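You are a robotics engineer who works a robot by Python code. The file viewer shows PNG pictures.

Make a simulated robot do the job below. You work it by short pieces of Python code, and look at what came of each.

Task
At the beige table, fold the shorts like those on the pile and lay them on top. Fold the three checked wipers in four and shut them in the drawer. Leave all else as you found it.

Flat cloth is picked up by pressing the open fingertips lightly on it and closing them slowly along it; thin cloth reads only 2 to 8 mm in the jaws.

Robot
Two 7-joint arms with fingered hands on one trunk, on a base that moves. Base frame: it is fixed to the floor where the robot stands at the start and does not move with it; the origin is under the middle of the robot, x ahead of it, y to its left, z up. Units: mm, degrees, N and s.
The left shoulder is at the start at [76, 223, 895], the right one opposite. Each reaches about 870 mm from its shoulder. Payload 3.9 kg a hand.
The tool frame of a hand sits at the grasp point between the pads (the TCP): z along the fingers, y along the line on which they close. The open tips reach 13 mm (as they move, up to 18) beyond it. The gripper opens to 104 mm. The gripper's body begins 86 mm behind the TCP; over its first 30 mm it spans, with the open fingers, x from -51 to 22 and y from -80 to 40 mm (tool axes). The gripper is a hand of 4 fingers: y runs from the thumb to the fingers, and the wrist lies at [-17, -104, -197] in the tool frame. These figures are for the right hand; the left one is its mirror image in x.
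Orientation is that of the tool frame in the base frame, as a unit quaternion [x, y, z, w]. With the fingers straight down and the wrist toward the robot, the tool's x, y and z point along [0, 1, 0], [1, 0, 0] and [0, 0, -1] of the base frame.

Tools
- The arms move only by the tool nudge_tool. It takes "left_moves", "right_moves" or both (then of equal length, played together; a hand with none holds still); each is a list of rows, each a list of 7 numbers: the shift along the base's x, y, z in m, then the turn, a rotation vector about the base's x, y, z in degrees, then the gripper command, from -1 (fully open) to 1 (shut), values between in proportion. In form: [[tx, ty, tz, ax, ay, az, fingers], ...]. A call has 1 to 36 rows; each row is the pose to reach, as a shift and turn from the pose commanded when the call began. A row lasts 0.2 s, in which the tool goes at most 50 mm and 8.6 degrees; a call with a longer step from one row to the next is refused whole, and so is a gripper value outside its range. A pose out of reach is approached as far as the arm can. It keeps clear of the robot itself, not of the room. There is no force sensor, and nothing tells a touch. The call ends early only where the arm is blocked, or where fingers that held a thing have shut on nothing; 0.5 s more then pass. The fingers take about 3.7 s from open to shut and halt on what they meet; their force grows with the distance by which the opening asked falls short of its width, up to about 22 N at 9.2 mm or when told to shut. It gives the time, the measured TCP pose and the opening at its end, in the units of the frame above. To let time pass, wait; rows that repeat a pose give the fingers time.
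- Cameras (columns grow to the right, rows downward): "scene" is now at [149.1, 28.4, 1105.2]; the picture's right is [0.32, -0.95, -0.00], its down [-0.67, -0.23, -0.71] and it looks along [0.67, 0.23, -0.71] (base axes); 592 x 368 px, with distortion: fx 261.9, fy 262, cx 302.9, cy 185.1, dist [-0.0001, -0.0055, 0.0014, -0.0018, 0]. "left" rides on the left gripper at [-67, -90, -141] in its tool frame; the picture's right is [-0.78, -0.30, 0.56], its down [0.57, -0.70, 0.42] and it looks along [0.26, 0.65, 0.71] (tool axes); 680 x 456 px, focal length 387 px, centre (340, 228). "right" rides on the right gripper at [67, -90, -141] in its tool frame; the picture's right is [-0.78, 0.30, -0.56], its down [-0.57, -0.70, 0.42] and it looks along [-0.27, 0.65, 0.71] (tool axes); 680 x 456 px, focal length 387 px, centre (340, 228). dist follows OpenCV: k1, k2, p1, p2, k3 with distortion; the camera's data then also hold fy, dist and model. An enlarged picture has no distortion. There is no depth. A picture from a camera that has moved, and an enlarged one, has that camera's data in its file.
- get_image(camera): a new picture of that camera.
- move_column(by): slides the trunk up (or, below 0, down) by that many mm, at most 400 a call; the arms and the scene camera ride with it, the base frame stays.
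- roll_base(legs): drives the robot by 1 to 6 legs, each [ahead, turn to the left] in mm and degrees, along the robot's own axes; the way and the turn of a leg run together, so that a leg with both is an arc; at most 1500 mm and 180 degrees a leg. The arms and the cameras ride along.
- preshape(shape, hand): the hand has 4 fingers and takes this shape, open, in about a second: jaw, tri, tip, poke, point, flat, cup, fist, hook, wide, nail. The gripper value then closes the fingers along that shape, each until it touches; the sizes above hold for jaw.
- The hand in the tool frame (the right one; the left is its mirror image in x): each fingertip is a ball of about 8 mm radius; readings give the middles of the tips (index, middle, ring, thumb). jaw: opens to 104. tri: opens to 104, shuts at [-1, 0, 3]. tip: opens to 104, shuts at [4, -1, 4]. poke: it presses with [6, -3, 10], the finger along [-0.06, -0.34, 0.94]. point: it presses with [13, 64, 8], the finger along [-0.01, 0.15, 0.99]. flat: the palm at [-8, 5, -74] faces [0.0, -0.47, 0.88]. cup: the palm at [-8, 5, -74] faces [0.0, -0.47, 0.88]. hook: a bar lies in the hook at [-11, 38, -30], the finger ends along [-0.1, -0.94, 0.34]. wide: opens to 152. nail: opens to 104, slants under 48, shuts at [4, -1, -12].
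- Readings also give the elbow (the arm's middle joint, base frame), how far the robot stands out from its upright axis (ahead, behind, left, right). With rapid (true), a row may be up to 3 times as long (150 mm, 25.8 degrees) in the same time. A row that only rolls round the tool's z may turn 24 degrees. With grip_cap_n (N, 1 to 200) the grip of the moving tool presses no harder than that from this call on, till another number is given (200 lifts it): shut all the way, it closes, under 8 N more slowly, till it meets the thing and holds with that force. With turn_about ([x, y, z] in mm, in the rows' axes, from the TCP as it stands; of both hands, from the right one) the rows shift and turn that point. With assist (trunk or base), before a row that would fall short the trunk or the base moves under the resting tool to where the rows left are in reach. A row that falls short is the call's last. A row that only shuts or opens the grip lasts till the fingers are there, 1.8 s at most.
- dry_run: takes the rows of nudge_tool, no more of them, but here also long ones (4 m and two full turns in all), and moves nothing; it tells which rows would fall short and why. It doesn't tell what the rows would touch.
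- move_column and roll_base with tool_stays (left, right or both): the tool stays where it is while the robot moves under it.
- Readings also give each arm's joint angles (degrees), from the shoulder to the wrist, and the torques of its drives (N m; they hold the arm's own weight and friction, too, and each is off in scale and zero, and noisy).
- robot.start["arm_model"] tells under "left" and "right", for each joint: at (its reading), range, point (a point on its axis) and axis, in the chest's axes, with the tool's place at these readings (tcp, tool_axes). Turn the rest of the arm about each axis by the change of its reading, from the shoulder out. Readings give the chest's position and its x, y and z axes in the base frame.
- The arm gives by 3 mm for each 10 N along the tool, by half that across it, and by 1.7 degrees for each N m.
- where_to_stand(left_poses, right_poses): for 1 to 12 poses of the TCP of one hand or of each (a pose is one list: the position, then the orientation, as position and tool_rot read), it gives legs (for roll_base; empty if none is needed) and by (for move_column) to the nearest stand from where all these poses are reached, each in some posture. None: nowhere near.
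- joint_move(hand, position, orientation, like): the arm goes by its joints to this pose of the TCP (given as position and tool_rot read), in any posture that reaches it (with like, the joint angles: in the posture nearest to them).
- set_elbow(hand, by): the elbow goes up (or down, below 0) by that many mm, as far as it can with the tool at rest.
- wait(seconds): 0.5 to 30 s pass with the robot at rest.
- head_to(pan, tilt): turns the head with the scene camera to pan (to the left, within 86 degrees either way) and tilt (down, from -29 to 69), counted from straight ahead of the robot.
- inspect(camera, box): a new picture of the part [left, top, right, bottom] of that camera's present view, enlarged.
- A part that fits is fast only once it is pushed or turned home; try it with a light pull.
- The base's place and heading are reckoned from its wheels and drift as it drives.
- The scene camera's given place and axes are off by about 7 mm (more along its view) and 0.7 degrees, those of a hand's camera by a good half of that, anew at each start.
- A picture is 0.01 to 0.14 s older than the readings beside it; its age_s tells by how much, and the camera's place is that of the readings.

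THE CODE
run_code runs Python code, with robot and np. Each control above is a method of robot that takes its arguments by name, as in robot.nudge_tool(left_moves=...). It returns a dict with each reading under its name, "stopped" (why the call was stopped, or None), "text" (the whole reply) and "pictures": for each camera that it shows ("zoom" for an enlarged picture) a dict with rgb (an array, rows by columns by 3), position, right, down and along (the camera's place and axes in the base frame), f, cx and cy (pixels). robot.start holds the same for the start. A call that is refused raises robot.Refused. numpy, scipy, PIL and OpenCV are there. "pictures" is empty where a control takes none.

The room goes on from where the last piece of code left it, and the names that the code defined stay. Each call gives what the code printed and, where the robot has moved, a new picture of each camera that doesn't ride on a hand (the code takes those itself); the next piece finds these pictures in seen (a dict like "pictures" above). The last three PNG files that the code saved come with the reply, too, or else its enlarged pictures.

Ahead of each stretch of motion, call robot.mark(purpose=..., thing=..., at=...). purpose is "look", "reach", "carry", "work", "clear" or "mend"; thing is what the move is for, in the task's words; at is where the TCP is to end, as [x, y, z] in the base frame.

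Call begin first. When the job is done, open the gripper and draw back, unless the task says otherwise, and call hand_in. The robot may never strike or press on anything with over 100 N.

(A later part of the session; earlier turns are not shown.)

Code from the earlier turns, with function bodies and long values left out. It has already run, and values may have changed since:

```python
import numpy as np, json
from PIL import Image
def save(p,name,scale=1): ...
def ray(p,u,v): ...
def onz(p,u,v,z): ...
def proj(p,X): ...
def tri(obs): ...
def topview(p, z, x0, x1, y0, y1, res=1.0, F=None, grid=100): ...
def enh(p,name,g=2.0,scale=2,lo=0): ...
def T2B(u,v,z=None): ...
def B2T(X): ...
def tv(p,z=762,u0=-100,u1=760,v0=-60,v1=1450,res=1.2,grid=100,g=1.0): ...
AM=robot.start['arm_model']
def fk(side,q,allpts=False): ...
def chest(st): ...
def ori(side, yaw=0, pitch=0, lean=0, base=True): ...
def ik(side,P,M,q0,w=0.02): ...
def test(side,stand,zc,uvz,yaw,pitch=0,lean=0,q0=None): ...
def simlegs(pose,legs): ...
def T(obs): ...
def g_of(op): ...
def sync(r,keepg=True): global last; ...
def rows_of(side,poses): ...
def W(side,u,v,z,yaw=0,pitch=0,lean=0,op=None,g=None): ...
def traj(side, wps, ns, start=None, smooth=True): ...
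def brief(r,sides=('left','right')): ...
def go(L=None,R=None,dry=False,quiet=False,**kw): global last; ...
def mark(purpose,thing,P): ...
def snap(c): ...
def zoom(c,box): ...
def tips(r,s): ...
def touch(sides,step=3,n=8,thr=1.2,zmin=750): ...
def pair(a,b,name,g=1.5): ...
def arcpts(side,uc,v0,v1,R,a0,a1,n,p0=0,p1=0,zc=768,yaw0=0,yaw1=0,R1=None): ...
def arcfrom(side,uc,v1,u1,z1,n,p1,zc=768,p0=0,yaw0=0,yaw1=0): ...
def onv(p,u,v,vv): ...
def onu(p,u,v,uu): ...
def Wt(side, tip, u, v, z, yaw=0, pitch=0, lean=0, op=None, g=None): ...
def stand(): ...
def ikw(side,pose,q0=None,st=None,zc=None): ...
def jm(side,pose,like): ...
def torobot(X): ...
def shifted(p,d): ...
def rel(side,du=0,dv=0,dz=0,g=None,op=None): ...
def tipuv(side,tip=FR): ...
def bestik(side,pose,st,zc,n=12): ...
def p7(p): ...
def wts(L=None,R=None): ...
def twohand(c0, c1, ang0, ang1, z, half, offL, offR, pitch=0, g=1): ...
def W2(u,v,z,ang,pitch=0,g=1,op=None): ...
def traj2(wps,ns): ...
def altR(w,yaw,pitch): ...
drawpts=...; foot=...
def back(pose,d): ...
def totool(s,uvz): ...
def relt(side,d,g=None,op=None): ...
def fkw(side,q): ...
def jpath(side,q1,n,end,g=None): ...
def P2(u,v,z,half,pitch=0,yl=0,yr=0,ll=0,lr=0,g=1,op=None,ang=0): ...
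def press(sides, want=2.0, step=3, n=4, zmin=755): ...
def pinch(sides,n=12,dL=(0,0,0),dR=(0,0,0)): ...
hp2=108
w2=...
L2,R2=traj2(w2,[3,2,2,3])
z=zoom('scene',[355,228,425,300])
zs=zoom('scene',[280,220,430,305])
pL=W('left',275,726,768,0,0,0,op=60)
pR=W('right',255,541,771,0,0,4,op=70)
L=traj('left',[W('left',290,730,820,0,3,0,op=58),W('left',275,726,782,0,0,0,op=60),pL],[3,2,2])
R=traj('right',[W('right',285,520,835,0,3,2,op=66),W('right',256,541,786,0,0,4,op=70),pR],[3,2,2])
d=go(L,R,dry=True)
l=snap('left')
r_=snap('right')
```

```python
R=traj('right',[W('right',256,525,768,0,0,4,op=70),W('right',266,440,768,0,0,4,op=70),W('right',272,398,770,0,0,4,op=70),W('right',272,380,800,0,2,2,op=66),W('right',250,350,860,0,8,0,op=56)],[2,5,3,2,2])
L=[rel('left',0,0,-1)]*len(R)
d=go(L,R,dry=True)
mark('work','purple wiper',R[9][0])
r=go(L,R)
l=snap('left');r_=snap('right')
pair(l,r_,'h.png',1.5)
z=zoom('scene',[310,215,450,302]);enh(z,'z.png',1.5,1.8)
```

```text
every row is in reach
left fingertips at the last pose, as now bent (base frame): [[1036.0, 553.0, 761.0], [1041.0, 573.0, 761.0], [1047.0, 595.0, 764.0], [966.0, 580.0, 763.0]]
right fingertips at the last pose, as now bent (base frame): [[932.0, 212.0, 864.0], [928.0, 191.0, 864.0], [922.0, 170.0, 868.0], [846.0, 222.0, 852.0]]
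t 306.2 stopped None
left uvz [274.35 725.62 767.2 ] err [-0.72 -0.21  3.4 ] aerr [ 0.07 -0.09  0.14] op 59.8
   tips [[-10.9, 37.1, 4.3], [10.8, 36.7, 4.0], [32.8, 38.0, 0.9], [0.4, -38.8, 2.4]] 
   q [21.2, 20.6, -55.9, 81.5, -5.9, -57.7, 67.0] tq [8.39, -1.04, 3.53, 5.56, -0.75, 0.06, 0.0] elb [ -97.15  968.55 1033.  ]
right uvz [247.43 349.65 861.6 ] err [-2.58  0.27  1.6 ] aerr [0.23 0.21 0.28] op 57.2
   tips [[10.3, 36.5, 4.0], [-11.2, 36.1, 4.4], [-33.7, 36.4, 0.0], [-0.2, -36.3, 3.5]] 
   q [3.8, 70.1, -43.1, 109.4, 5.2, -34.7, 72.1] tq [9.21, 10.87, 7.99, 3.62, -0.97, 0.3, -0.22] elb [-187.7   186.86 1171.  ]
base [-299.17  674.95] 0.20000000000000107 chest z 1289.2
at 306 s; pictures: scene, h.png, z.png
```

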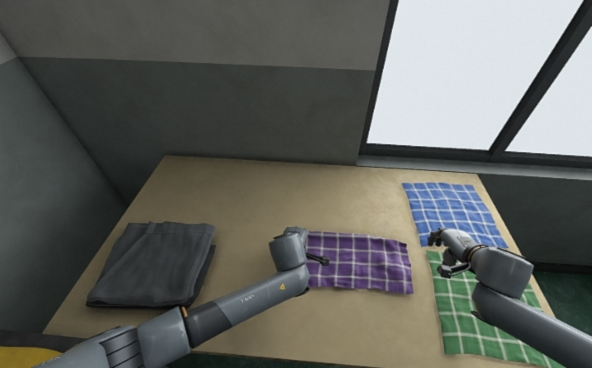

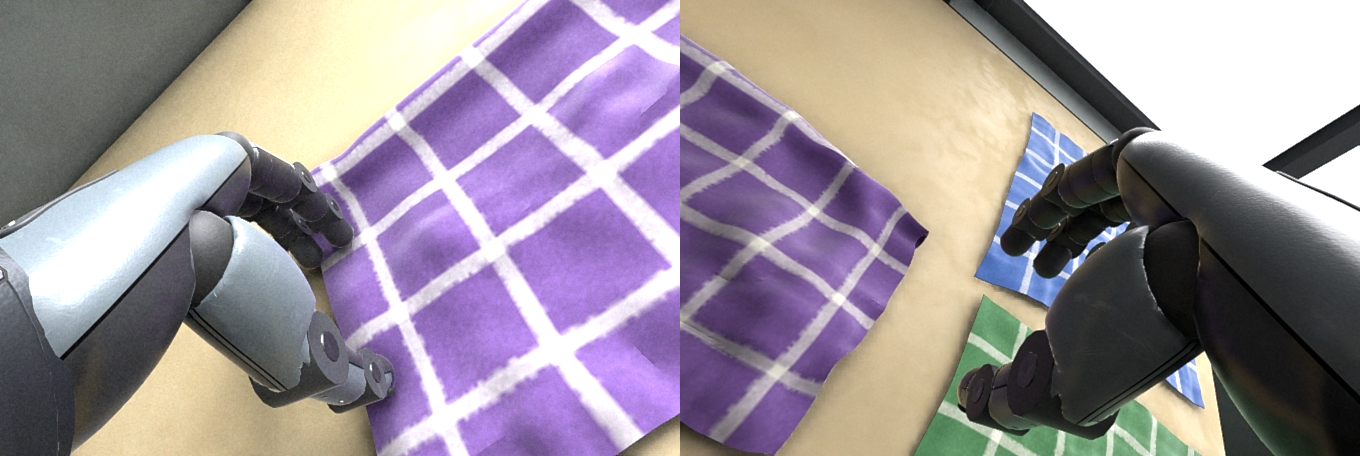

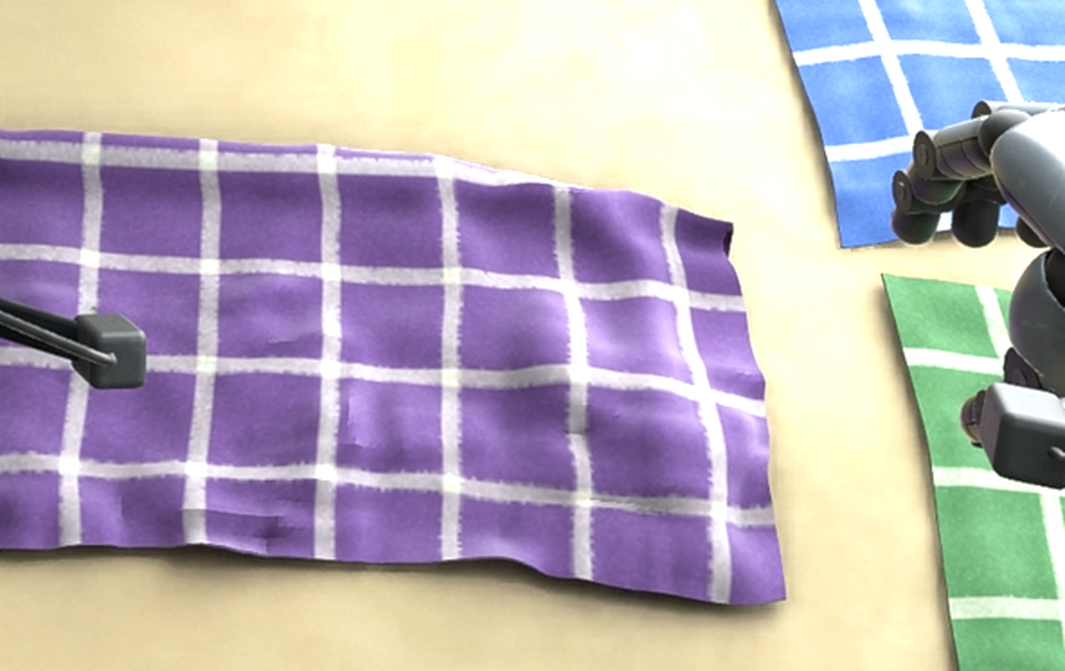

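```python
print({s:AM[s]['range'] for s in ('left','right')})
print(last['text'][-1500:])
def scan(side,poses,st,zc):
    out=[]
    for p in poses:
        b=bestik(side,p,st,zc,n=5)
        out.append(None if b is None else (int(b[0]),int(b[1][3])))
    return out
PR=[W('right',100,205,765,90),W('right',100,205,915,90),W('right',255,205,765,90),W('right',255,205,915,90),W('right',-100,330,890,90),W('right',-100,320,780,90,5),W('right',-100,200,665,90,15)]
PL=[W('left',270,570,765,-90),W('left',270,570,945,-90),W('left',-100,200,900,-90),W('left',-100,190,810,-90,5),W('left',-100,340,660,-90,15)]
for st in [(-400,205,0),(-400,260,0),(-400,380,0),(-370,450,-15),(-300,560,-40)]:
    for zc in (1150,1290):
        print(st,zc,scan('right',PR,st,zc),scan('left',PL,st,zc))
```

```text
{'left': [[-66.0, 170.0], [-23.0, 147.0], [-147.0, 147.0], [2.0, 144.0], [-164.0, 164.0], [-115.0, 115.0], [-172.0, 172.0]], 'right': [[-66.0, 170.0], [-23.0, 147.0], [-147.0, 147.0], [2.0, 144.0], [-164.0, 164.0], [-115.0, 115.0], [-172.0, 172.0]]}
clock: 306.2
left_position: [1002.4, 571.0, 767.2]
left_tool_rot: [0.786, 0.619, 0.001, 0.0]
left_opening: 59.8
left_shape: jaw
left_fingertips: [[-10.9, 37.1, 4.3], [10.8, 36.7, 4.0], [32.8, 38.0, 0.9], [0.4, -38.8, 2.4]]
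left_joint angles: [21.2, 20.6, -55.9, 81.5, -5.9, -57.7, 67.0]
left_joint torques: [8.39, -1.04, 3.53, 5.56, -0.75, 0.06, 0.0]
left_elbow: [699.0, 895.0, 1033.0]
right_position: [887.2, 212.1, 861.6]
right_tool_rot: [0.783, 0.618, 0.043, 0.052]
right_opening: 57.2
right_shape: jaw
right_fingertips: [[10.3, 36.5, 4.0], [-11.2, 36.1, 4.4], [-33.7, 36.4, 0.0], [-0.2, -36.3, 3.5]]
right_joint angles: [3.8, 70.1, -43.1, 109.4, 5.2, -34.7, 72.1]
right_joint torques: [9.21, 10.87, 7.99, 3.62, -0.97, 0.3, -0.22]
right_elbow: [425.9, 157.0, 1171.0]
left joints allow a turn about the tool's z of: [60.0, -70.0]
right joints allow a turn about the tool's z of: [120.0, -40.0]
trunk travel left (down, up): [-739.0, 201.0]
robot x, y, heading: [433.2, 657.6, -13.5]
stands out: [640.0, 230.0, 370.0, 560.0]
chest position: [454.8, 652.1, 1289.2]
chest axes: [[0.9721, -0.234, -0.0137], [0.234, 0.9722, -0.0002], [0.0134, -0.0031, 0.9999]]
head pan, tilt: [4.9, 45.0]
(-400, 205, 0) 1150 [(40, 104), (29, 115), (41, 53), (36, 69), (8, 136), (22, 122), (38, 106)] [None, (13, 34), (6, 134), (11, 133), (22, 122)]
(-400, 205, 0) 1290 [(53, 83), (39, 105), None, (42, 55), (23, 118), (37, 107), (51, 93)] [None, None, (13, 128), (24, 111), (69, 75)]
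(-400, 260, 0) 1150 [(37, 107), (27, 117), (44, 58), (52, 54), (8, 136), (17, 127), (37, 107)] [None, (27, 29), (7, 137), (14, 130), (20, 124)]
(-400, 260, 0) 1290 [(58, 86), (46, 90), None, (44, 60), (19, 123), (30, 114), (64, 77)] [None, (26, 33), (18, 125), (26, 118), (66, 76)]
(-400, 380, 0) 1150 [(55, 89), (45, 99), (38, 58), (45, 53), (7, 137), (16, 128), (24, 120)] [(36, 48), (39, 46), (16, 128), (27, 117), (41, 103)]
(-400, 380, 0) 1290 [(57, 86), (54, 90), None, (37, 39), (3, 141), (36, 107), (70, 74)] [None, (34, 55), (29, 115), (42, 102), (55, 72)]
(-370, 450, -15) 1150 [(54, 79), (50, 89), (21, 23), (32, 34), (10, 134), (21, 123), (48, 96)] [(45, 85), (50, 77), (16, 128), (24, 120), (34, 110)]
(-370, 450, -15) 1290 [(49, 56), (55, 80), None, (28, 30), (19, 121), (38, 102), (61, 64)] [(53, 59), (42, 89), (29, 115), (43, 101), (57, 87)]
(-300, 560, -40) 1150 [(26, 76), (15, 88), None, None, None, (13, 131), (27, 93)] [(40, 104), (16, 128), (19, 125), (27, 117), (31, 113)]
(-300, 560, -40) 1290 [(33, 43), (26, 77), None, None, (13, 131), (33, 111), (32, 55)] [(61, 83), (36, 108), (32, 112), (45, 98), (41, 77)]
at 306 s; pictures: none, as the robot has not moved
```

```python
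for v0,h in [(360,0),(400,0),(440,0),(420,-8),(380,-5)]:
    def st(u): return (u,v0-np.tan(np.radians(-h))*(u+400),h)
    print('--- v',v0,h)
    for zc in (1050,1120,1200):
        print(' blue',zc,scan('left',[W('left',495,328,765),W('left',495,328,765,0,0,8),W('left',490,328,920,0,5),W('left',185,328,778,0,30)],st(-220),zc),scan('right',[W('right',495,95,765),W('right',490,95,920,0,5),W('right',185,95,778,0,30)],st(-220),zc))
    for zc in (1200,1290):
        print(' green',zc,scan('left',[W('left',180,315,765),W('left',200,315,920,0,5),W('left',35,315,778,0,30)],st(-345),zc),scan('right',[W('right',180,85,765),W('right',200,85,920,0,5),W('right',35,85,778,0,30)],st(-345),zc))
    for zc in (1100,1200):
        print(' drawer',zc,scan('right',[W('right',-15,240,655,5,45),W('right',-245,240,655,5,45)]+PR+[W('right',270,570,765,90),W('right',270,570,945,90)],st(-400),zc))
```

```text
--- v 360 0
 blue 1050 [(43, 70), (47, 74), (32, 81), (18, 126)] [(56, 88), (44, 97), None]
 blue 1120 [(39, 62), (43, 67), (38, 81), (26, 117)] [(63, 81), (48, 96), (10, 134)]
 blue 1200 [(32, 47), (36, 52), (46, 76), (31, 104)] [(69, 71), (52, 92), (26, 118)]
 green 1200 [(40, 97), (26, 113), (27, 104)] [(33, 111), (18, 126), (25, 119)]
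 green 1290 [(43, 80), (35, 103), (31, 86)] [(48, 96), (27, 117), (27, 100)]
 drawer 1100 [(36, 105), (14, 101), (50, 94), (44, 100), (44, 46), (42, 55), (6, 138), (10, 134), (14, 130), None, None]
 drawer 1200 [(29, 80), (12, 77), (43, 101), (47, 97), (42, 47), (49, 51), (4, 137), (21, 122), (32, 112), None, None]
--- v 400 0
 blue 1050 [(36, 63), (40, 68), (33, 75), (14, 120)] [(58, 86), (45, 95), (3, 141)]
 blue 1120 [(32, 54), (36, 59), (38, 74), (21, 111)] [(64, 80), (49, 95), (13, 131)]
 blue 1200 [(23, 35), (28, 42), (39, 69), (27, 99)] [(67, 69), (53, 91), (28, 116)]
 green 1200 [(39, 91), (25, 107), (24, 98)] [(35, 109), (20, 124), (26, 117)]
 green 1290 [(36, 74), (34, 97), (29, 80)] [(50, 94), (28, 116), (24, 110)]
 drawer 1100 [(38, 106), (15, 102), (51, 93), (45, 99), (42, 44), (39, 53), (4, 140), (11, 133), (32, 112), None, None]
 drawer 1200 [(30, 96), (13, 78), (44, 100), (48, 96), (40, 44), (46, 49), (10, 134), (23, 121), (35, 109), None, None]
--- v 440 0
 blue 1050 [(29, 53), (33, 59), (34, 66), (11, 113)] [(60, 84), (48, 93), (7, 137)]
 blue 1120 [(24, 43), (28, 50), (34, 66), (18, 105)] [(67, 77), (52, 92), (17, 127)]
 blue 1200 [None, (17, 26), (32, 61), (24, 92)] [(64, 66), (55, 89), (20, 113)]
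 green 1200 [(35, 84), (25, 100), (21, 92)] [(37, 107), (22, 122), (18, 125)]
 green 1290 [(28, 65), (33, 90), (28, 73)] [(53, 91), (30, 114), (25, 108)]
 drawer 1100 [(32, 106), (16, 103), (54, 90), (46, 96), (38, 40), (36, 50), (3, 141), (11, 133), (35, 109), None, (29, 39)]
 drawer 1200 [(31, 96), (13, 78), (46, 98), (50, 94), (36, 38), (43, 46), (9, 135), (4, 140), (53, 91), None, (25, 33)]
--- v 420 -8
 blue 1050 [(41, 77), (47, 81), (29, 87), (11, 125)] [(58, 77), (45, 87), (4, 140)]
 blue 1120 [(47, 69), (51, 74), (34, 86), (18, 116)] [(65, 70), (53, 87), (15, 129)]
 blue 1200 [(40, 56), (44, 60), (42, 82), (24, 103)] [(55, 57), (61, 83), (30, 114)]
 green 1200 [(36, 96), (22, 112), (19, 100)] [(40, 104), (26, 118), (30, 114)]
 green 1290 [(43, 80), (30, 103), (25, 82)] [(55, 89), (34, 110), (31, 108)]
 drawer 1100 [(37, 104), (24, 105), (59, 85), (47, 91), (31, 45), (34, 37), (9, 135), (16, 128), (38, 106), None, None]
 drawer 1200 [(36, 94), (19, 80), (54, 74), (56, 88), None, (29, 31), (15, 129), (9, 135), (39, 105), None, None]
--- v 380 -5
 blue 1050 [(43, 77), (48, 81), (30, 87), (16, 128)] [(57, 82), (44, 92), None]
 blue 1120 [(47, 70), (51, 74), (36, 87), (23, 119)] [(65, 76), (52, 92), (12, 132)]
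 blue 1200 [(40, 56), (44, 61), (43, 82), (28, 106)] [(61, 63), (57, 87), (28, 116)]
 green 1200 [(38, 99), (24, 115), (23, 104)] [(37, 107), (22, 122), (27, 117)]
 green 1290 [(46, 83), (33, 106), (27, 86)] [(51, 93), (31, 113), (27, 99)]
 drawer 1100 [(40, 104), (19, 103), (55, 89), (49, 95), (34, 56), (39, 46), (8, 136), (15, 129), (33, 111), None, None]
 drawer 1200 [(28, 79), (16, 78), (53, 78), (52, 92), (21, 23), (39, 41), (10, 133), (24, 119), (35, 109), None, None]
at 306 s; pictures: none, as the robot has not moved
```

```python
from scipy.optimize import fsolve
st0=stand()
def legs_of(x): return [[-50,55],[x[0],0],[-60,-55-st0[2]],[x[1],0]]
x=fsolve(lambda x: simlegs(st0,legs_of(x))[0][:2]-np.array([-355,405]),[-270,190]);legs=[[float(round(a,1)),float(round(b,1))] for a,b in legs_of(x)]
print(legs,simlegs(st0,legs)[0])
L=traj('left',[rel('left',0,0,25),W('left',255,690,850,0,3,0,op=56),W('left',225,590,890,0,5,0,op=54)],[2,3,3])
R=traj('right',[W('right',225,355,890,0,5,0,op=54)],[8])
d=go(L,R,dry=True)
mark('clear','purple wiper',L[-1][0])
r=go(L,R)
s=snap('scene')
zs=zoom('scene',[280,220,430,305])
Image.fromarray(tv(s,760,-50,720,0,800,0.8,50,1.3)).save('tv.png')
```

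```text
[[-50.0, 55.0], [-269.0, 0.0], [-60.0, -55.2], [191.4, 0.0]] [-355.03  404.96   -0.  ]
every row is in reach
left fingertips at the last pose, as now bent (base frame): [[956.0, 433.0, 891.0], [960.0, 453.0, 891.0], [966.0, 474.0, 894.0], [884.0, 460.0, 885.0]]
right fingertips at the last pose, as now bent (base frame): [[903.0, 224.0, 891.0], [898.0, 203.0, 891.0], [892.0, 182.0, 895.0], [831.0, 231.0, 885.0]]
t 308.5 stopped None
left uvz [224.25 590.41 892.2 ] err [-0.63  0.57  2.2 ] aerr [0.29 0.23 0.29] op 54.3
   tips [[-9.9, 34.0, 4.2], [10.7, 35.1, 4.1], [33.3, 34.7, 0.7], [0.1, -36.4, 3.1]] 
   q [28.8, 10.5, -64.9, 94.5, -10.7, -82.9, 74.4] tq [9.39, -4.57, 4.54, 7.36, -1.24, 0.18, -0.06] elb [ -67.94  912.06 1039.  ]
right uvz [223.16 355.05 891.3 ] err [-1.78  0.49  1.3 ] aerr [0.03 0.02 0.12] op 54.2
   tips [[9.4, 35.0, 3.4], [-10.5, 34.6, 4.4], [-33.3, 34.6, 0.4], [-0.2, -36.3, 3.5]] 
   q [3.1, 78.6, -43.0, 118.6, 10.3, -38.5, 74.2] tq [8.47, 11.56, 8.13, 2.92, -1.05, 0.25, -0.25] elb [-191.27  172.4  1211.1 ]
base [-299.17  674.95] 0.20000000000000107 chest z 1289.0
at 308 s; pictures: scene, tv.png
```

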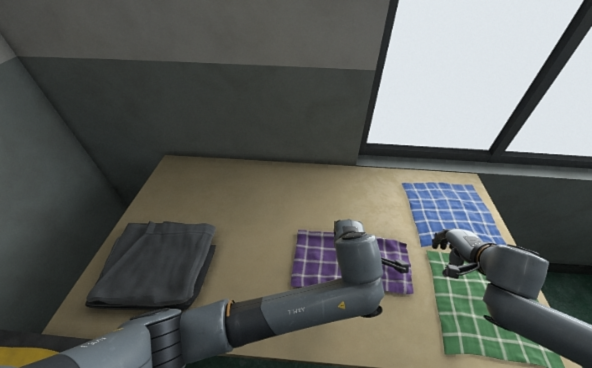

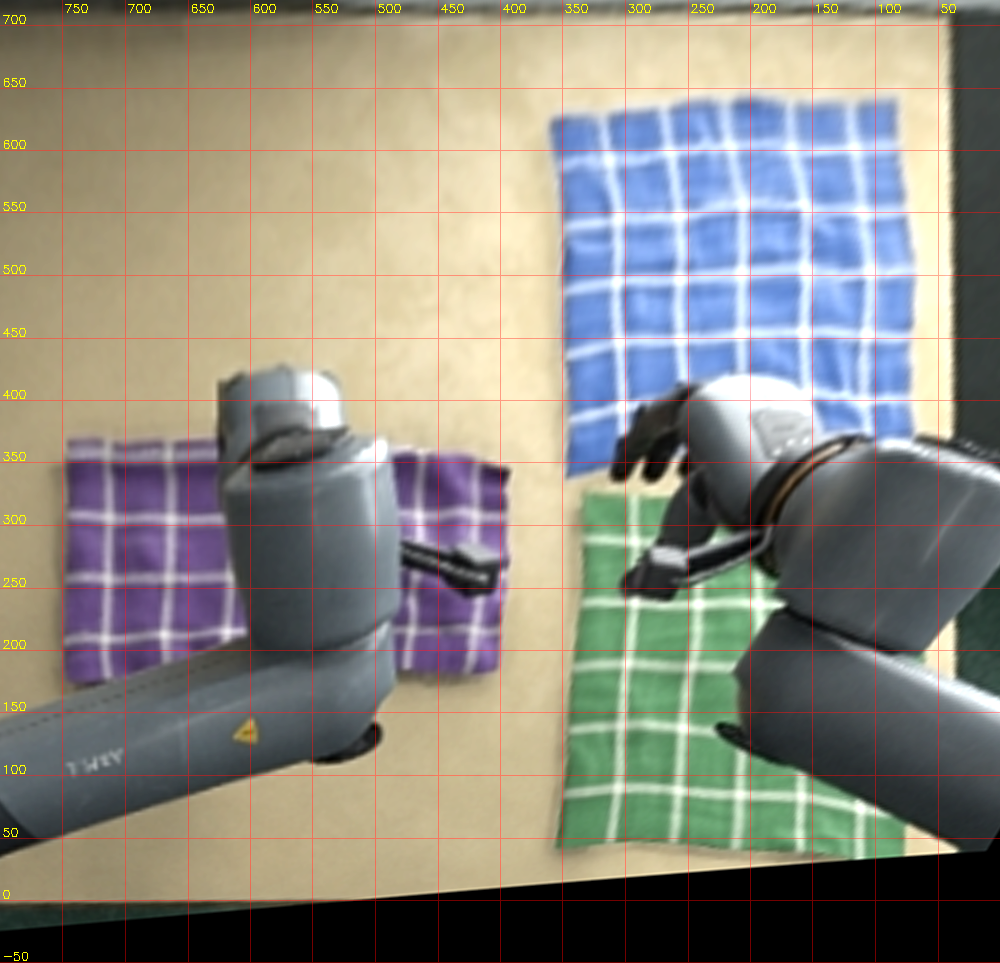

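```python
mark('reach','green wiper',T2B(175,85,890))
r=robot.roll_base(legs=legs[:3]);sync(r);print(r['text'].split('clock:')[0]);brief(r)
r=robot.head_to(pan=-14,tilt=52);sync(r)
s=snap('scene');enh(s,'s.png',1.3,2)
Image.fromarray(tv(s,760,-100,720,-100,800,0.9,50,1.3)).save('tv.png')
```

```text
t 315.9 stopped None
left uvz [-26.34 321.71 891.8 ] err [0. 0. 0.] aerr [0. 0. 0.] op 54.3
   tips [[-9.9, 34.0, 4.2], [10.7, 35.1, 4.1], [33.3, 34.7, 0.7], [0.1, -36.4, 3.1]] 
   q [28.6, 10.5, -64.7, 94.5, -10.8, -82.7, 74.3] tq [9.5, -4.76, 4.25, 7.15, -1.32, 0.09, -0.04] elb [-327.2   637.54 1039.  ]
right uvz [-21.95  86.67 890.1 ] err [0. 0. 0.] aerr [0. 0. 0.] op 54.2
   tips [[9.4, 35.0, 3.4], [-10.5, 34.6, 4.4], [-33.3, 34.6, 0.4], [-0.2, -36.3, 3.5]] 
   q [3.0, 78.5, -42.9, 118.6, 10.3, -38.5, 74.1] tq [8.94, 11.22, 7.97, 3.17, -0.99, 0.28, -0.24] elb [-432.48 -104.4  1209.9 ]
base [-549.74  396.48] 1.4000000000000004 chest z 1288.9
at 317 s; pictures: scene, s.png, tv.png
```

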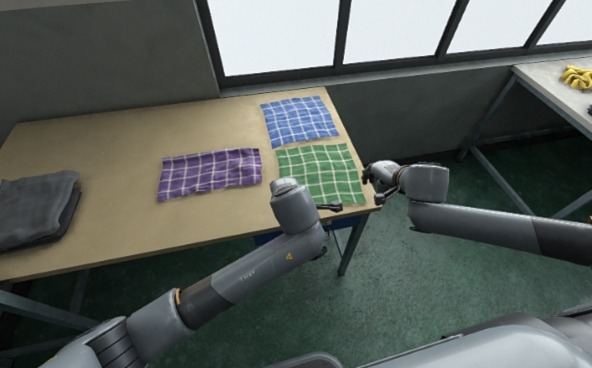

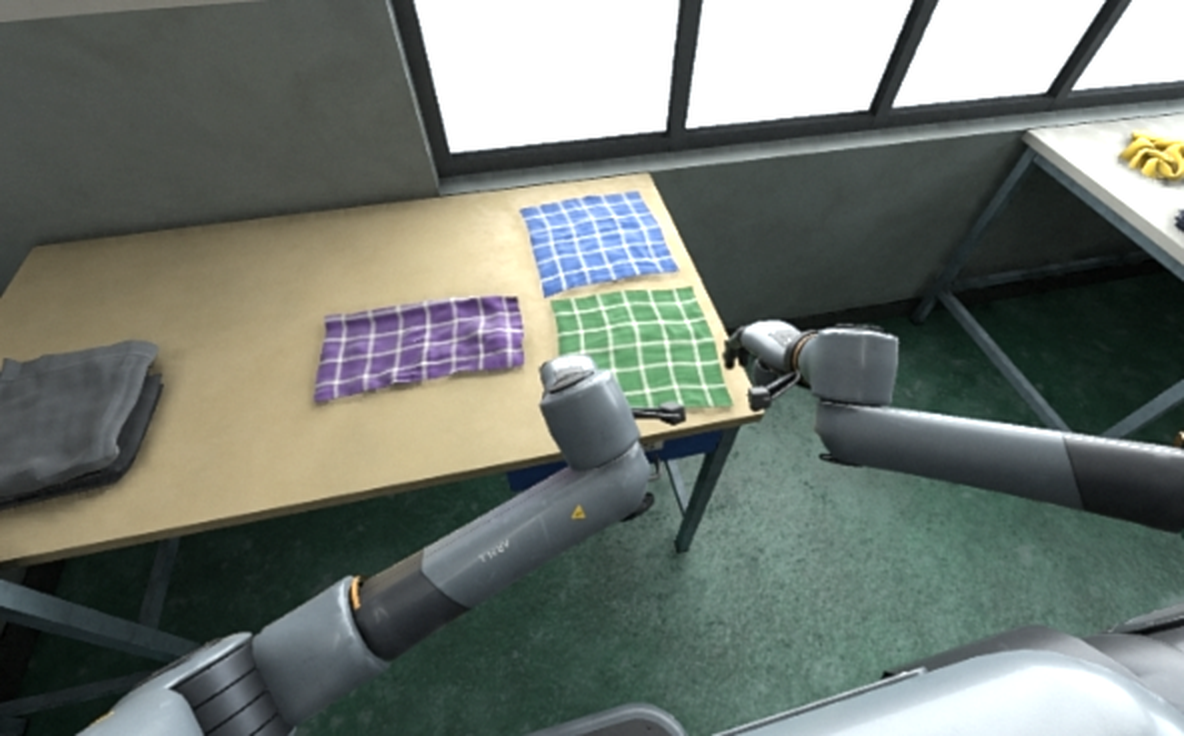

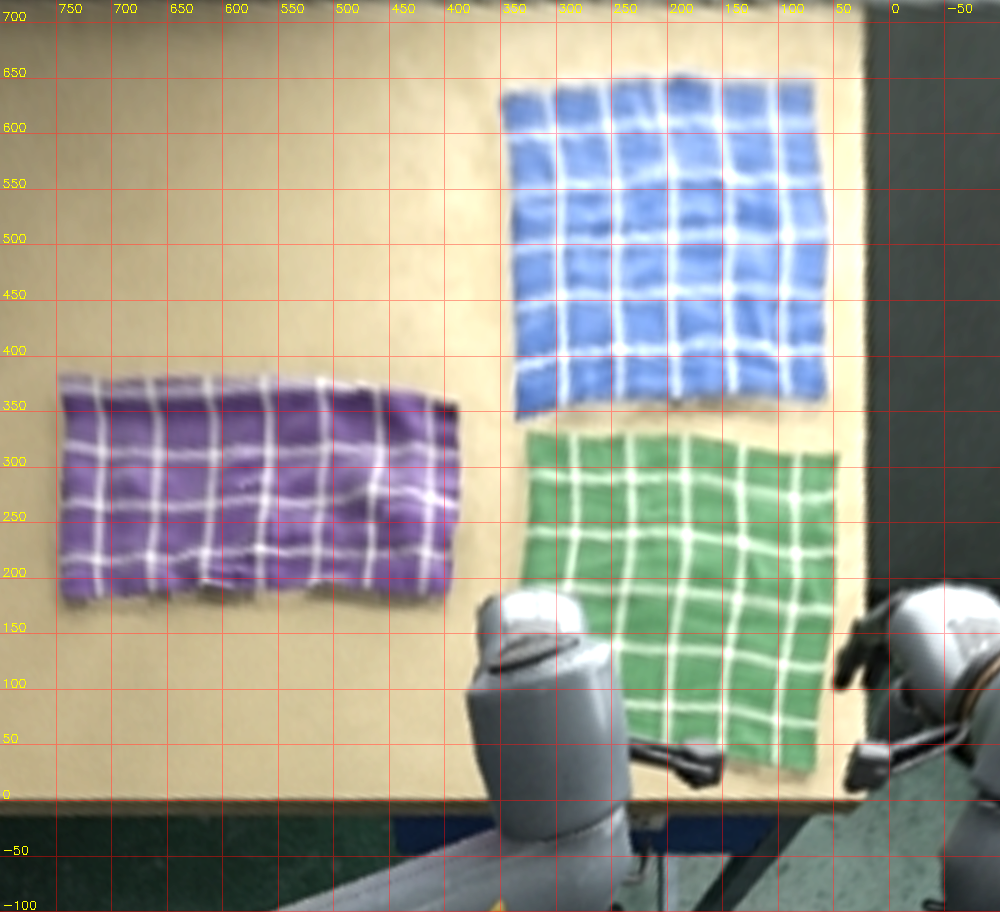

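```python
r=robot.roll_base(legs=[[194,-1.4]]);sync(r);print(r['text'].split('clock:')[0])
pL=W('left',183,301,795,-4,0,0,op=54);pR=W('right',168,83,795,-4,0,0,op=54)
L=traj('left',[pL],[5]);R=traj('right',[pR],[5])
d=go(L,R,dry=True)
if d['text'].startswith('every'):
    mark('reach','green wiper',pR[0]);r=go(L,R)
l=snap('left');r_=snap('right')
pair(drawpts(l,foot('left',755)),drawpts(r_,foot('right',755)),'h.png',1.3)
a=tv(l,755,20,350,20,370,0.6,50,1.1);b=tv(r_,755,20,350,20,370,0.6,50,1.3)
Image.fromarray(np.hstack([a,b])).save('tv.png')
```

```text
every row is in reach
left fingertips at the last pose, as now bent (base frame): [[844.0, 160.0, 791.0], [850.0, 180.0, 791.0], [857.0, 201.0, 794.0], [779.0, 191.0, 792.0]]
right fingertips at the last pose, as now bent (base frame): [[784.0, -28.0, 792.0], [778.0, -48.0, 792.0], [771.0, -69.0, 796.0], [713.0, -16.0, 793.0]]
t 320.8 stopped None
left uvz [183.62 301.05 795.5 ] err [ 0.62 -0.09  0.5 ] aerr [-0.02 -0.16  0.2 ] op 54.3
   tips [[-9.9, 34.0, 4.2], [10.7, 35.1, 4.1], [33.3, 34.7, 0.7], [0.1, -36.4, 3.1]] 
   q [30.3, 6.7, -67.5, 75.2, -6.7, -66.7, 75.2] tq [10.02, -4.65, 4.19, 6.98, -1.31, 0.08, 0.02] elb [-119.83  613.99 1041.  ]
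right uvz [167.6   83.88 795.5 ] err [-0.18  0.95  0.5 ] aerr [-0.    0.    0.13] op 54.2
   tips [[9.4, 35.0, 3.4], [-10.5, 34.6, 4.4], [-33.3, 34.6, 0.4], [-0.2, -36.3, 3.5]] 
   q [6.4, 63.4, -49.1, 103.7, 7.7, -40.0, 71.5] tq [8.99, 11.05, 7.78, 4.25, -1.12, 0.26, -0.18] elb [-232.65  -72.05 1140.9 ]
base [-352.21  398.11] 0.3000000000000007 chest z 1289.2
at 321 s; pictures: scene, h.png, tv.png
```

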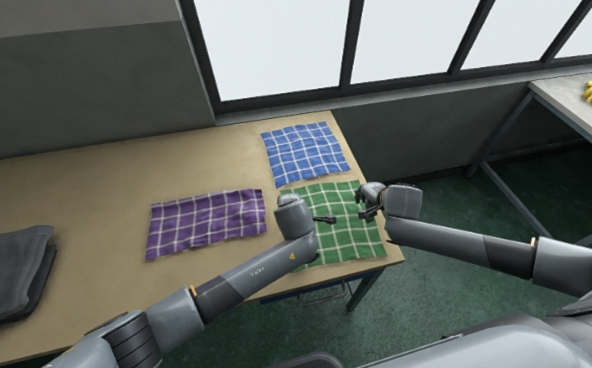

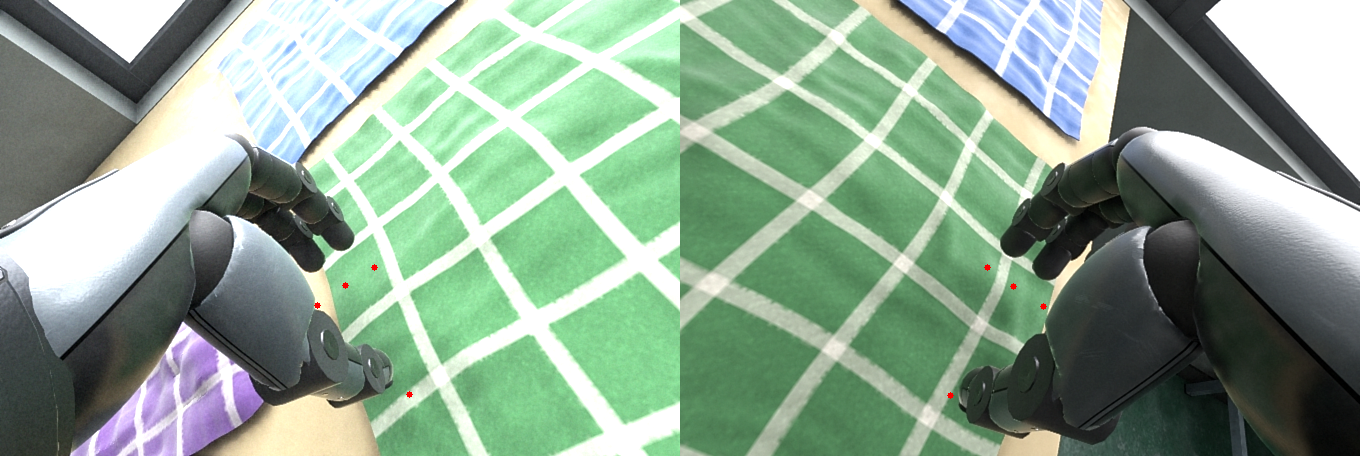

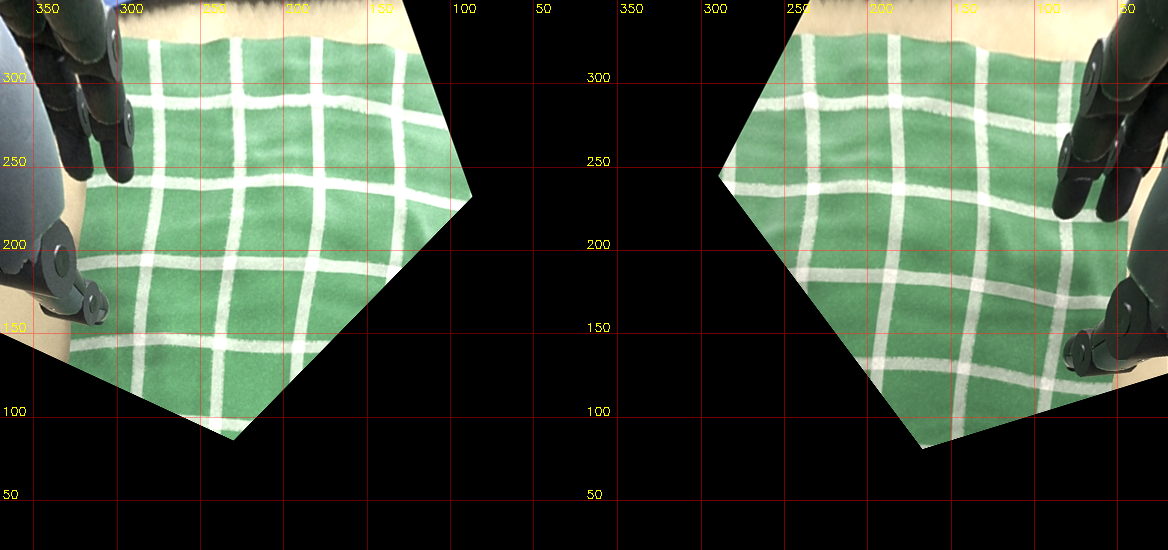

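```python
pL=W('left',192,298,766,-4,0,0,op=54);pR=W('right',168,76,766,-4,0,0,op=54)
L=traj('left',[W('left',191.5,298,776,-4,0,0,op=54),pL],[2,2]);R=traj('right',[W('right',168,76,776,-4,0,0,op=54),pR],[2,2])
r=go(L,R)
press(['left','right'],want=3.0)
l=snap('left');r_=snap('right')
pair(l,r_,'h.png',1.3)
```

```text
t 322.2 stopped None
left uvz [192.41 297.95 765.9 ] err [ 0.38 -0.15 -0.1 ] aerr [-0.02 -0.16  0.29] op 54.3
   tips [[-9.9, 34.0, 4.2], [10.7, 35.1, 4.1], [33.3, 34.7, 0.7], [0.1, -36.4, 3.1]] 
   q [31.2, 4.0, -68.4, 66.5, -7.5, -61.1, 77.4] tq [10.09, -4.78, 3.68, 6.48, -1.16, 0.04, -0.03] elb [-118.36  599.11 1042.9 ]
right uvz [168.24  77.04 766.5 ] err [0.48 0.95 0.5 ] aerr [0.   0.   0.04] op 54.2
   tips [[9.4, 35.0, 3.4], [-10.5, 34.6, 4.4], [-33.3, 34.6, 0.4], [-0.2, -36.3, 3.5]] 
   q [6.8, 60.3, -50.7, 97.4, 4.9, -36.2, 72.5] tq [9.07, 11.07, 7.29, 4.15, -0.97, 0.21, -0.23] elb [-230.52  -63.5  1127.1 ]
base [-352.21  398.11] 0.3000000000000007 chest z 1289.3
left cmd z 761.5 meas 765.0
right cmd z 761.8 meas 765.3
at 324 s; pictures: scene, h.png
```

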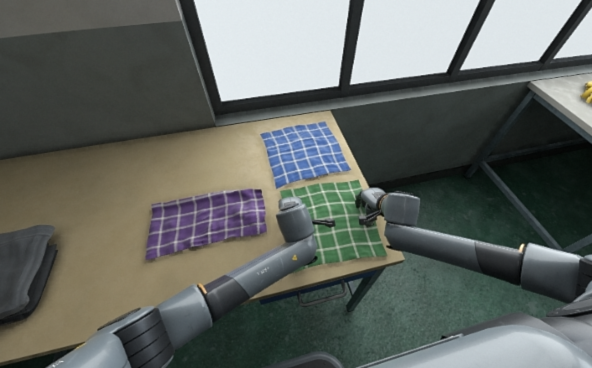

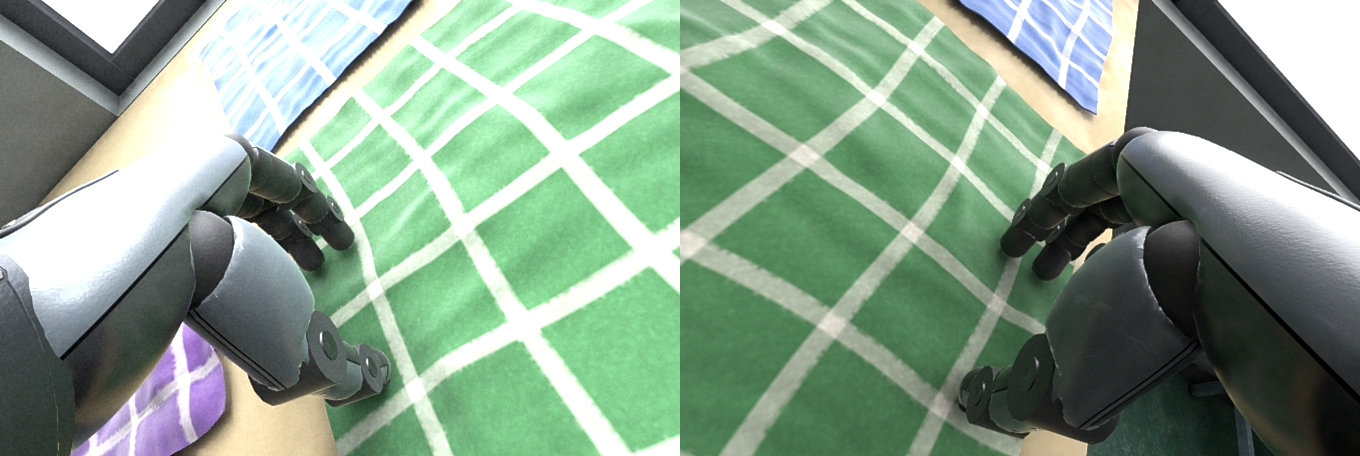

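```python
mark('work','green wiper',T2B(45,80,778))
r=pinch(['left','right'],12)
l=snap('left');r_=snap('right')
pair(l,r_,'h.png',1.3)
hp=112.5
wl=[(rel('left',0,0,20),rel('right',0,0,20)),P2(186,189,850,hp,3,ang=-3),P2(195,192,918,hp,5)]
wd=[P2(190,192,888,hp,8),P2(155,192,858,hp,14),P2(105,192,818,hp,22),P2(62,192,786,hp,28),P2(45,192,777,hp,30)]
L,R=traj2(wl+wd,[2,3,3,2,3,3,3,2])
d=go(L,R,dry=True)
```

```text
{'left': 7.8, 'right': 5.4}
every row is in reach
left fingertips at the last pose, as now bent (base frame): [[690.0, 206.0, 779.0], [693.0, 225.0, 779.0], [694.0, 244.0, 779.0], [678.0, 217.0, 776.0]]
right fingertips at the last pose, as now bent (base frame): [[640.0, 4.0, 779.0], [635.0, -14.0, 780.0], [625.0, -32.0, 779.0], [625.0, 0.0, 775.0]]
at 329 s; pictures: scene, h.png
```

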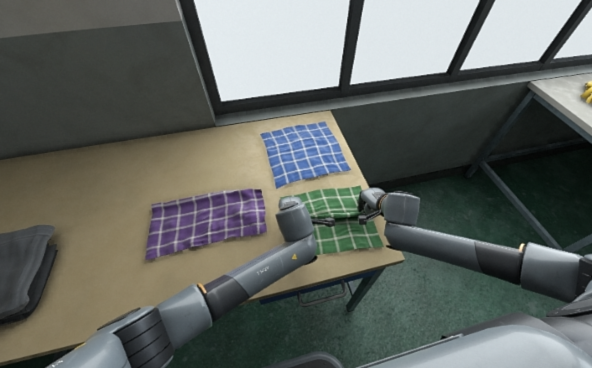

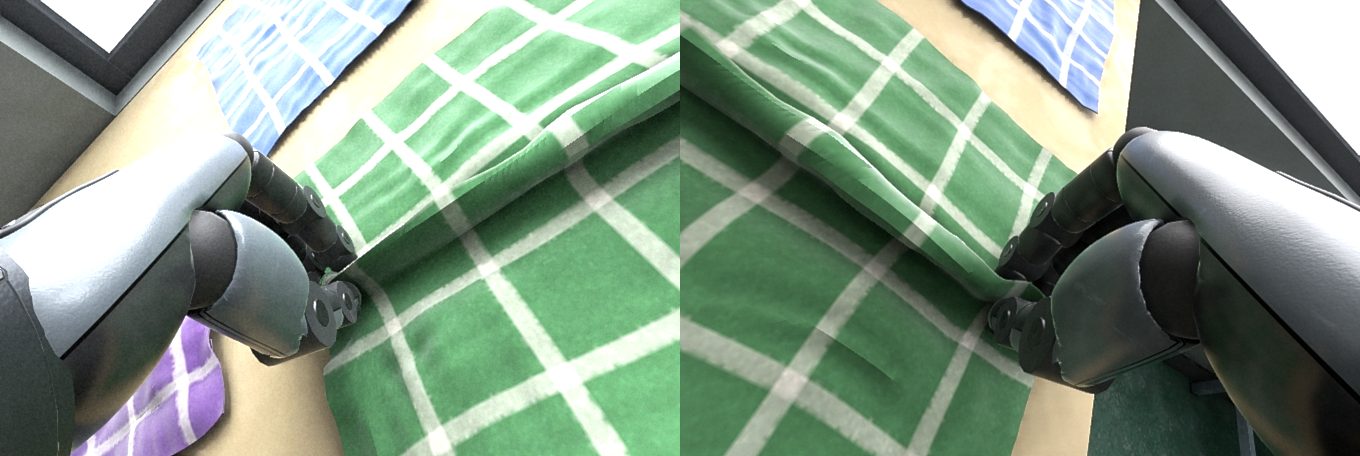

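```python
r=go(L[:8],R[:8])
l=snap('left');r_=snap('right')
pair(l,r_,'h.png',1.5)
z=zoom('scene',[270,150,430,250]);enh(z,'z.png',1.5,1.6)
```

```text
t 330.6 stopped None
left uvz [195.7  304.31 918.4 ] err [ 0.63 -0.35  0.4 ] aerr [-0.3   0.06  0.11] op 7.5
   tips [[-8.2, 12.2, 4.7], [11.1, 10.3, 2.6], [30.5, 6.7, 1.0], [0.2, -1.6, -1.4]] 
   q [32.4, 8.1, -61.4, 92.1, -8.2, -83.2, 71.5] tq [10.1, -3.81, 4.79, 5.98, -1.6, -0.48, -0.06] elb [-106.96  620.32 1048.9 ]
right uvz [195.36  81.07 918.6 ] err [0.72 1.45 0.6 ] aerr [ 0.11 -0.07 -0.19] op 4.2
   tips [[7.7, 9.5, 3.8], [-10.6, 8.5, 3.6], [-29.6, 5.0, 0.7], [0.6, -4.9, 1.2]] 
   q [9.3, 79.0, -43.3, 118.8, 18.1, -41.5, 70.2] tq [9.7, 12.68, 8.62, 1.39, -1.14, -0.23, -0.35] elb [-228.3 -103.  1216.9]
base [-352.21  398.11] 0.3000000000000007 chest z 1289.3
at 331 s; pictures: scene, h.png, z.png
```

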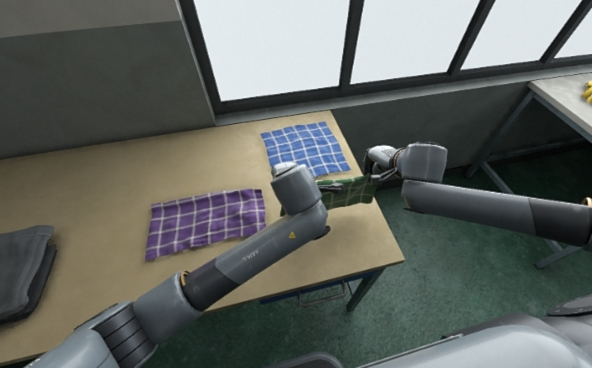

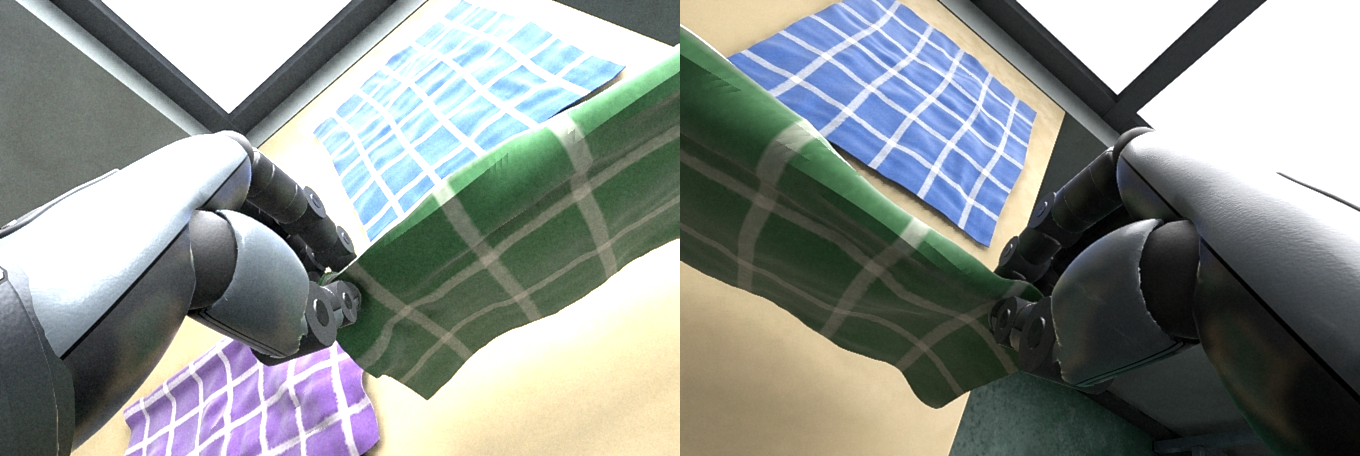

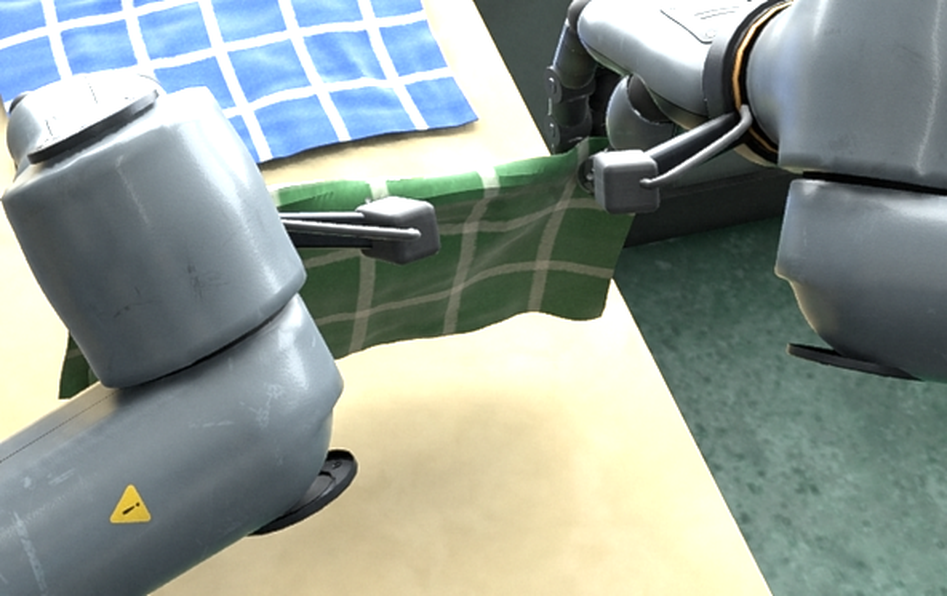

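```python
wd=[P2(186,192,890,hp,17),P2(148,192,864,hp,24),P2(100,192,820,hp,28),P2(60,192,786,hp,30),P2(46,192,777,hp,30)]
L,R=traj2(wd,[2,3,3,3,2])
w2=[P2(44,192,777,hp,30,op=28),P2(22,192,786,hp,30,op=32),P2(18,192,818,hp,26,op=42),P2(60,196,875,hp+4,15,op=54)]
L2=traj('left',[w[0] for w in w2],[3,2,2,3],start=L[-1]);R2=traj('right',[w[1] for w in w2],[3,2,2,3],start=R[-1])
d=go(L+L2,R+R2,dry=True)
if d['text'].startswith('every'):
    r=go(L,R)
    l=snap('left');r_=snap('right')
    pair(l,r_,'h.png',1.3)
    z=zoom('scene',[270,190,430,290]);enh(z,'z.png',1.3,1.6)
```

```text
every row is in reach
left fingertips at the last pose, as now bent (base frame): [[707.0, 210.0, 874.0], [709.0, 229.0, 874.0], [710.0, 248.0, 875.0], [694.0, 221.0, 875.0]]
right fingertips at the last pose, as now bent (base frame): [[654.0, 0.0, 874.0], [648.0, -18.0, 875.0], [640.0, -35.0, 876.0], [639.0, -3.0, 874.0]]
t 335.1 stopped None
left uvz [ 45.64 304.27 776.6 ] err [-0.41 -0.14 -0.4 ] aerr [0.1  0.11 0.19] op 7.5
   tips [[-8.2, 12.2, 4.7], [11.1, 10.3, 2.6], [30.5, 6.7, 1.0], [0.2, -1.6, -1.4]] 
   q [15.7, 10.6, -89.9, 76.2, -53.7, -79.1, 111.6] tq [4.24, -4.73, 2.84, 6.4, -1.0, -0.86, -0.09] elb [-198.49  641.13 1007.9 ]
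right uvz [ 45.19  79.77 777.  ] err [-0.72  0.46  0.  ] aerr [ 0.05  0.28 -0.17] op 4.1
   tips [[7.7, 9.5, 3.8], [-10.6, 8.5, 3.6], [-29.6, 5.0, 0.7], [0.6, -3.7, 0.6]] 
   q [-38.3, -1.4, 6.7, 95.8, -65.2, 19.5, 63.5] tq [0.36, 3.31, 2.64, 7.94, 0.13, 0.18, -0.23] elb [-438.61  190.54 1041.1 ]
base [-352.21  398.11] 0.3000000000000007 chest z 1289.4
at 335 s; pictures: scene, h.png, z.png
```

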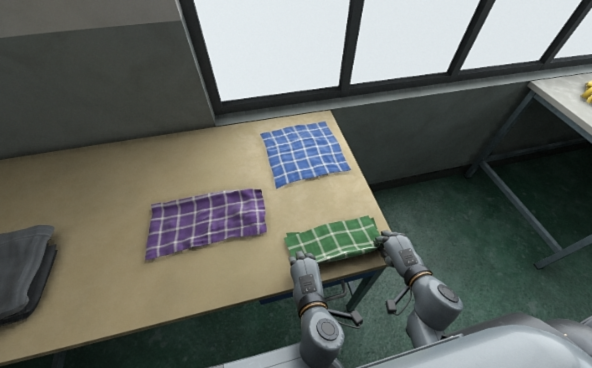

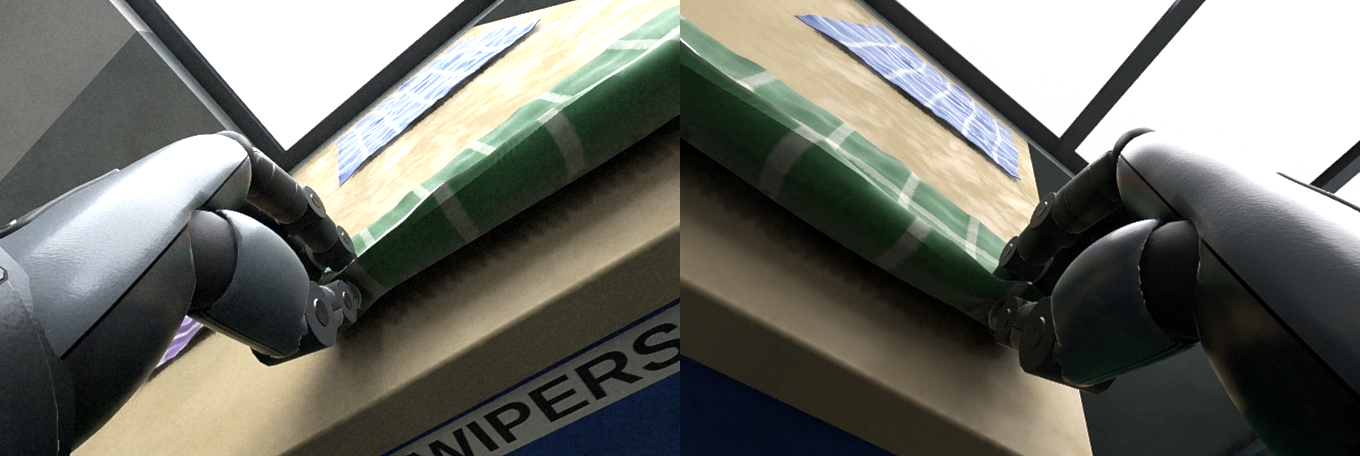

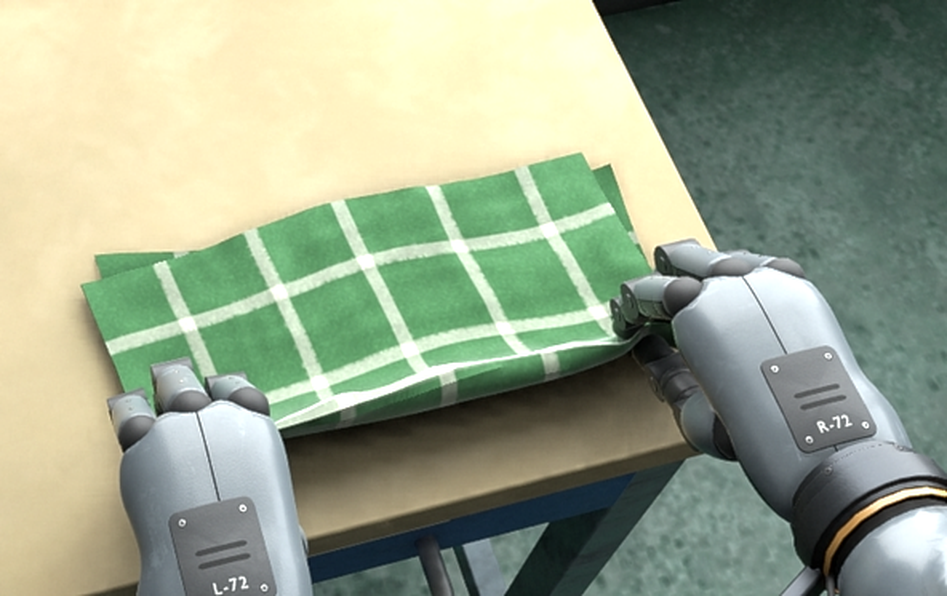

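```python
w2=[P2(44,192,777,hp,30,op=28),P2(24,192,786,hp,30,op=32),P2(22,192,818,hp,26,op=42),P2(85,196,880,hp+2,15,op=54),P2(230,198,945,hp+2,5,op=54),P2(335,198,960,hp+2,0,op=54)]
L2,R2=traj2(w2,[3,2,2,3,4,3])
d=go(L2,R2,dry=True)
if d['text'].startswith('every'):
    mark('clear','green wiper',w2[3][1][0])
    r=go(L2[:10],R2[:10],quiet=True)
    z=zoom('scene',[250,190,430,302]);enh(z,'z.png',1.3,1.6)
    l=snap('left');r_=snap('right');pair(l,r_,'h.png',1.3)
    mark('reach','blue wiper',T2B(500,85,795))
    r=go(L2[10:],R2[10:])
```

```text
every row is in reach
left fingertips at the last pose, as now bent (base frame): [[974.0, 145.0, 956.0], [976.0, 164.0, 957.0], [978.0, 183.0, 959.0], [962.0, 156.0, 961.0]]
right fingertips at the last pose, as now bent (base frame): [[922.0, -61.0, 957.0], [916.0, -79.0, 958.0], [908.0, -96.0, 960.0], [906.0, -65.0, 960.0]]
t 341.6 stopped None
left uvz [336.3  313.16 958.8 ] err [ 1.42  0.33 -1.2 ] aerr [-0.16  0.02  0.05] op 53.4
   tips [[-9.2, 34.9, 3.8], [11.1, 34.8, 4.1], [33.3, 35.3, 0.8], [-0.3, -36.9, 3.1]] 
   q [55.4, 5.2, -53.8, 64.8, 14.7, -73.0, 62.9] tq [15.46, -0.86, 5.17, 5.63, -1.28, 0.22, -0.02] elb [ -25.45  581.52 1133.7 ]
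right uvz [336.34  84.15 960.2 ] err [1.46 0.32 0.2 ] aerr [-0.23  0.11  0.21] op 52.2
   tips [[9.9, 34.5, 4.0], [-10.6, 34.9, 4.5], [-33.4, 35.4, -0.6], [0.2, -34.6, 3.9]] 
   q [37.9, 61.9, -47.5, 92.9, 44.8, -52.4, 43.6] tq [15.7, 11.31, 9.6, 2.52, -1.23, 0.56, -0.22] elb [-114.31  -50.41 1191.  ]
base [-352.21  398.11] 0.3000000000000007 chest z 1289.0
at 342 s; pictures: scene, z.png, h.png
```

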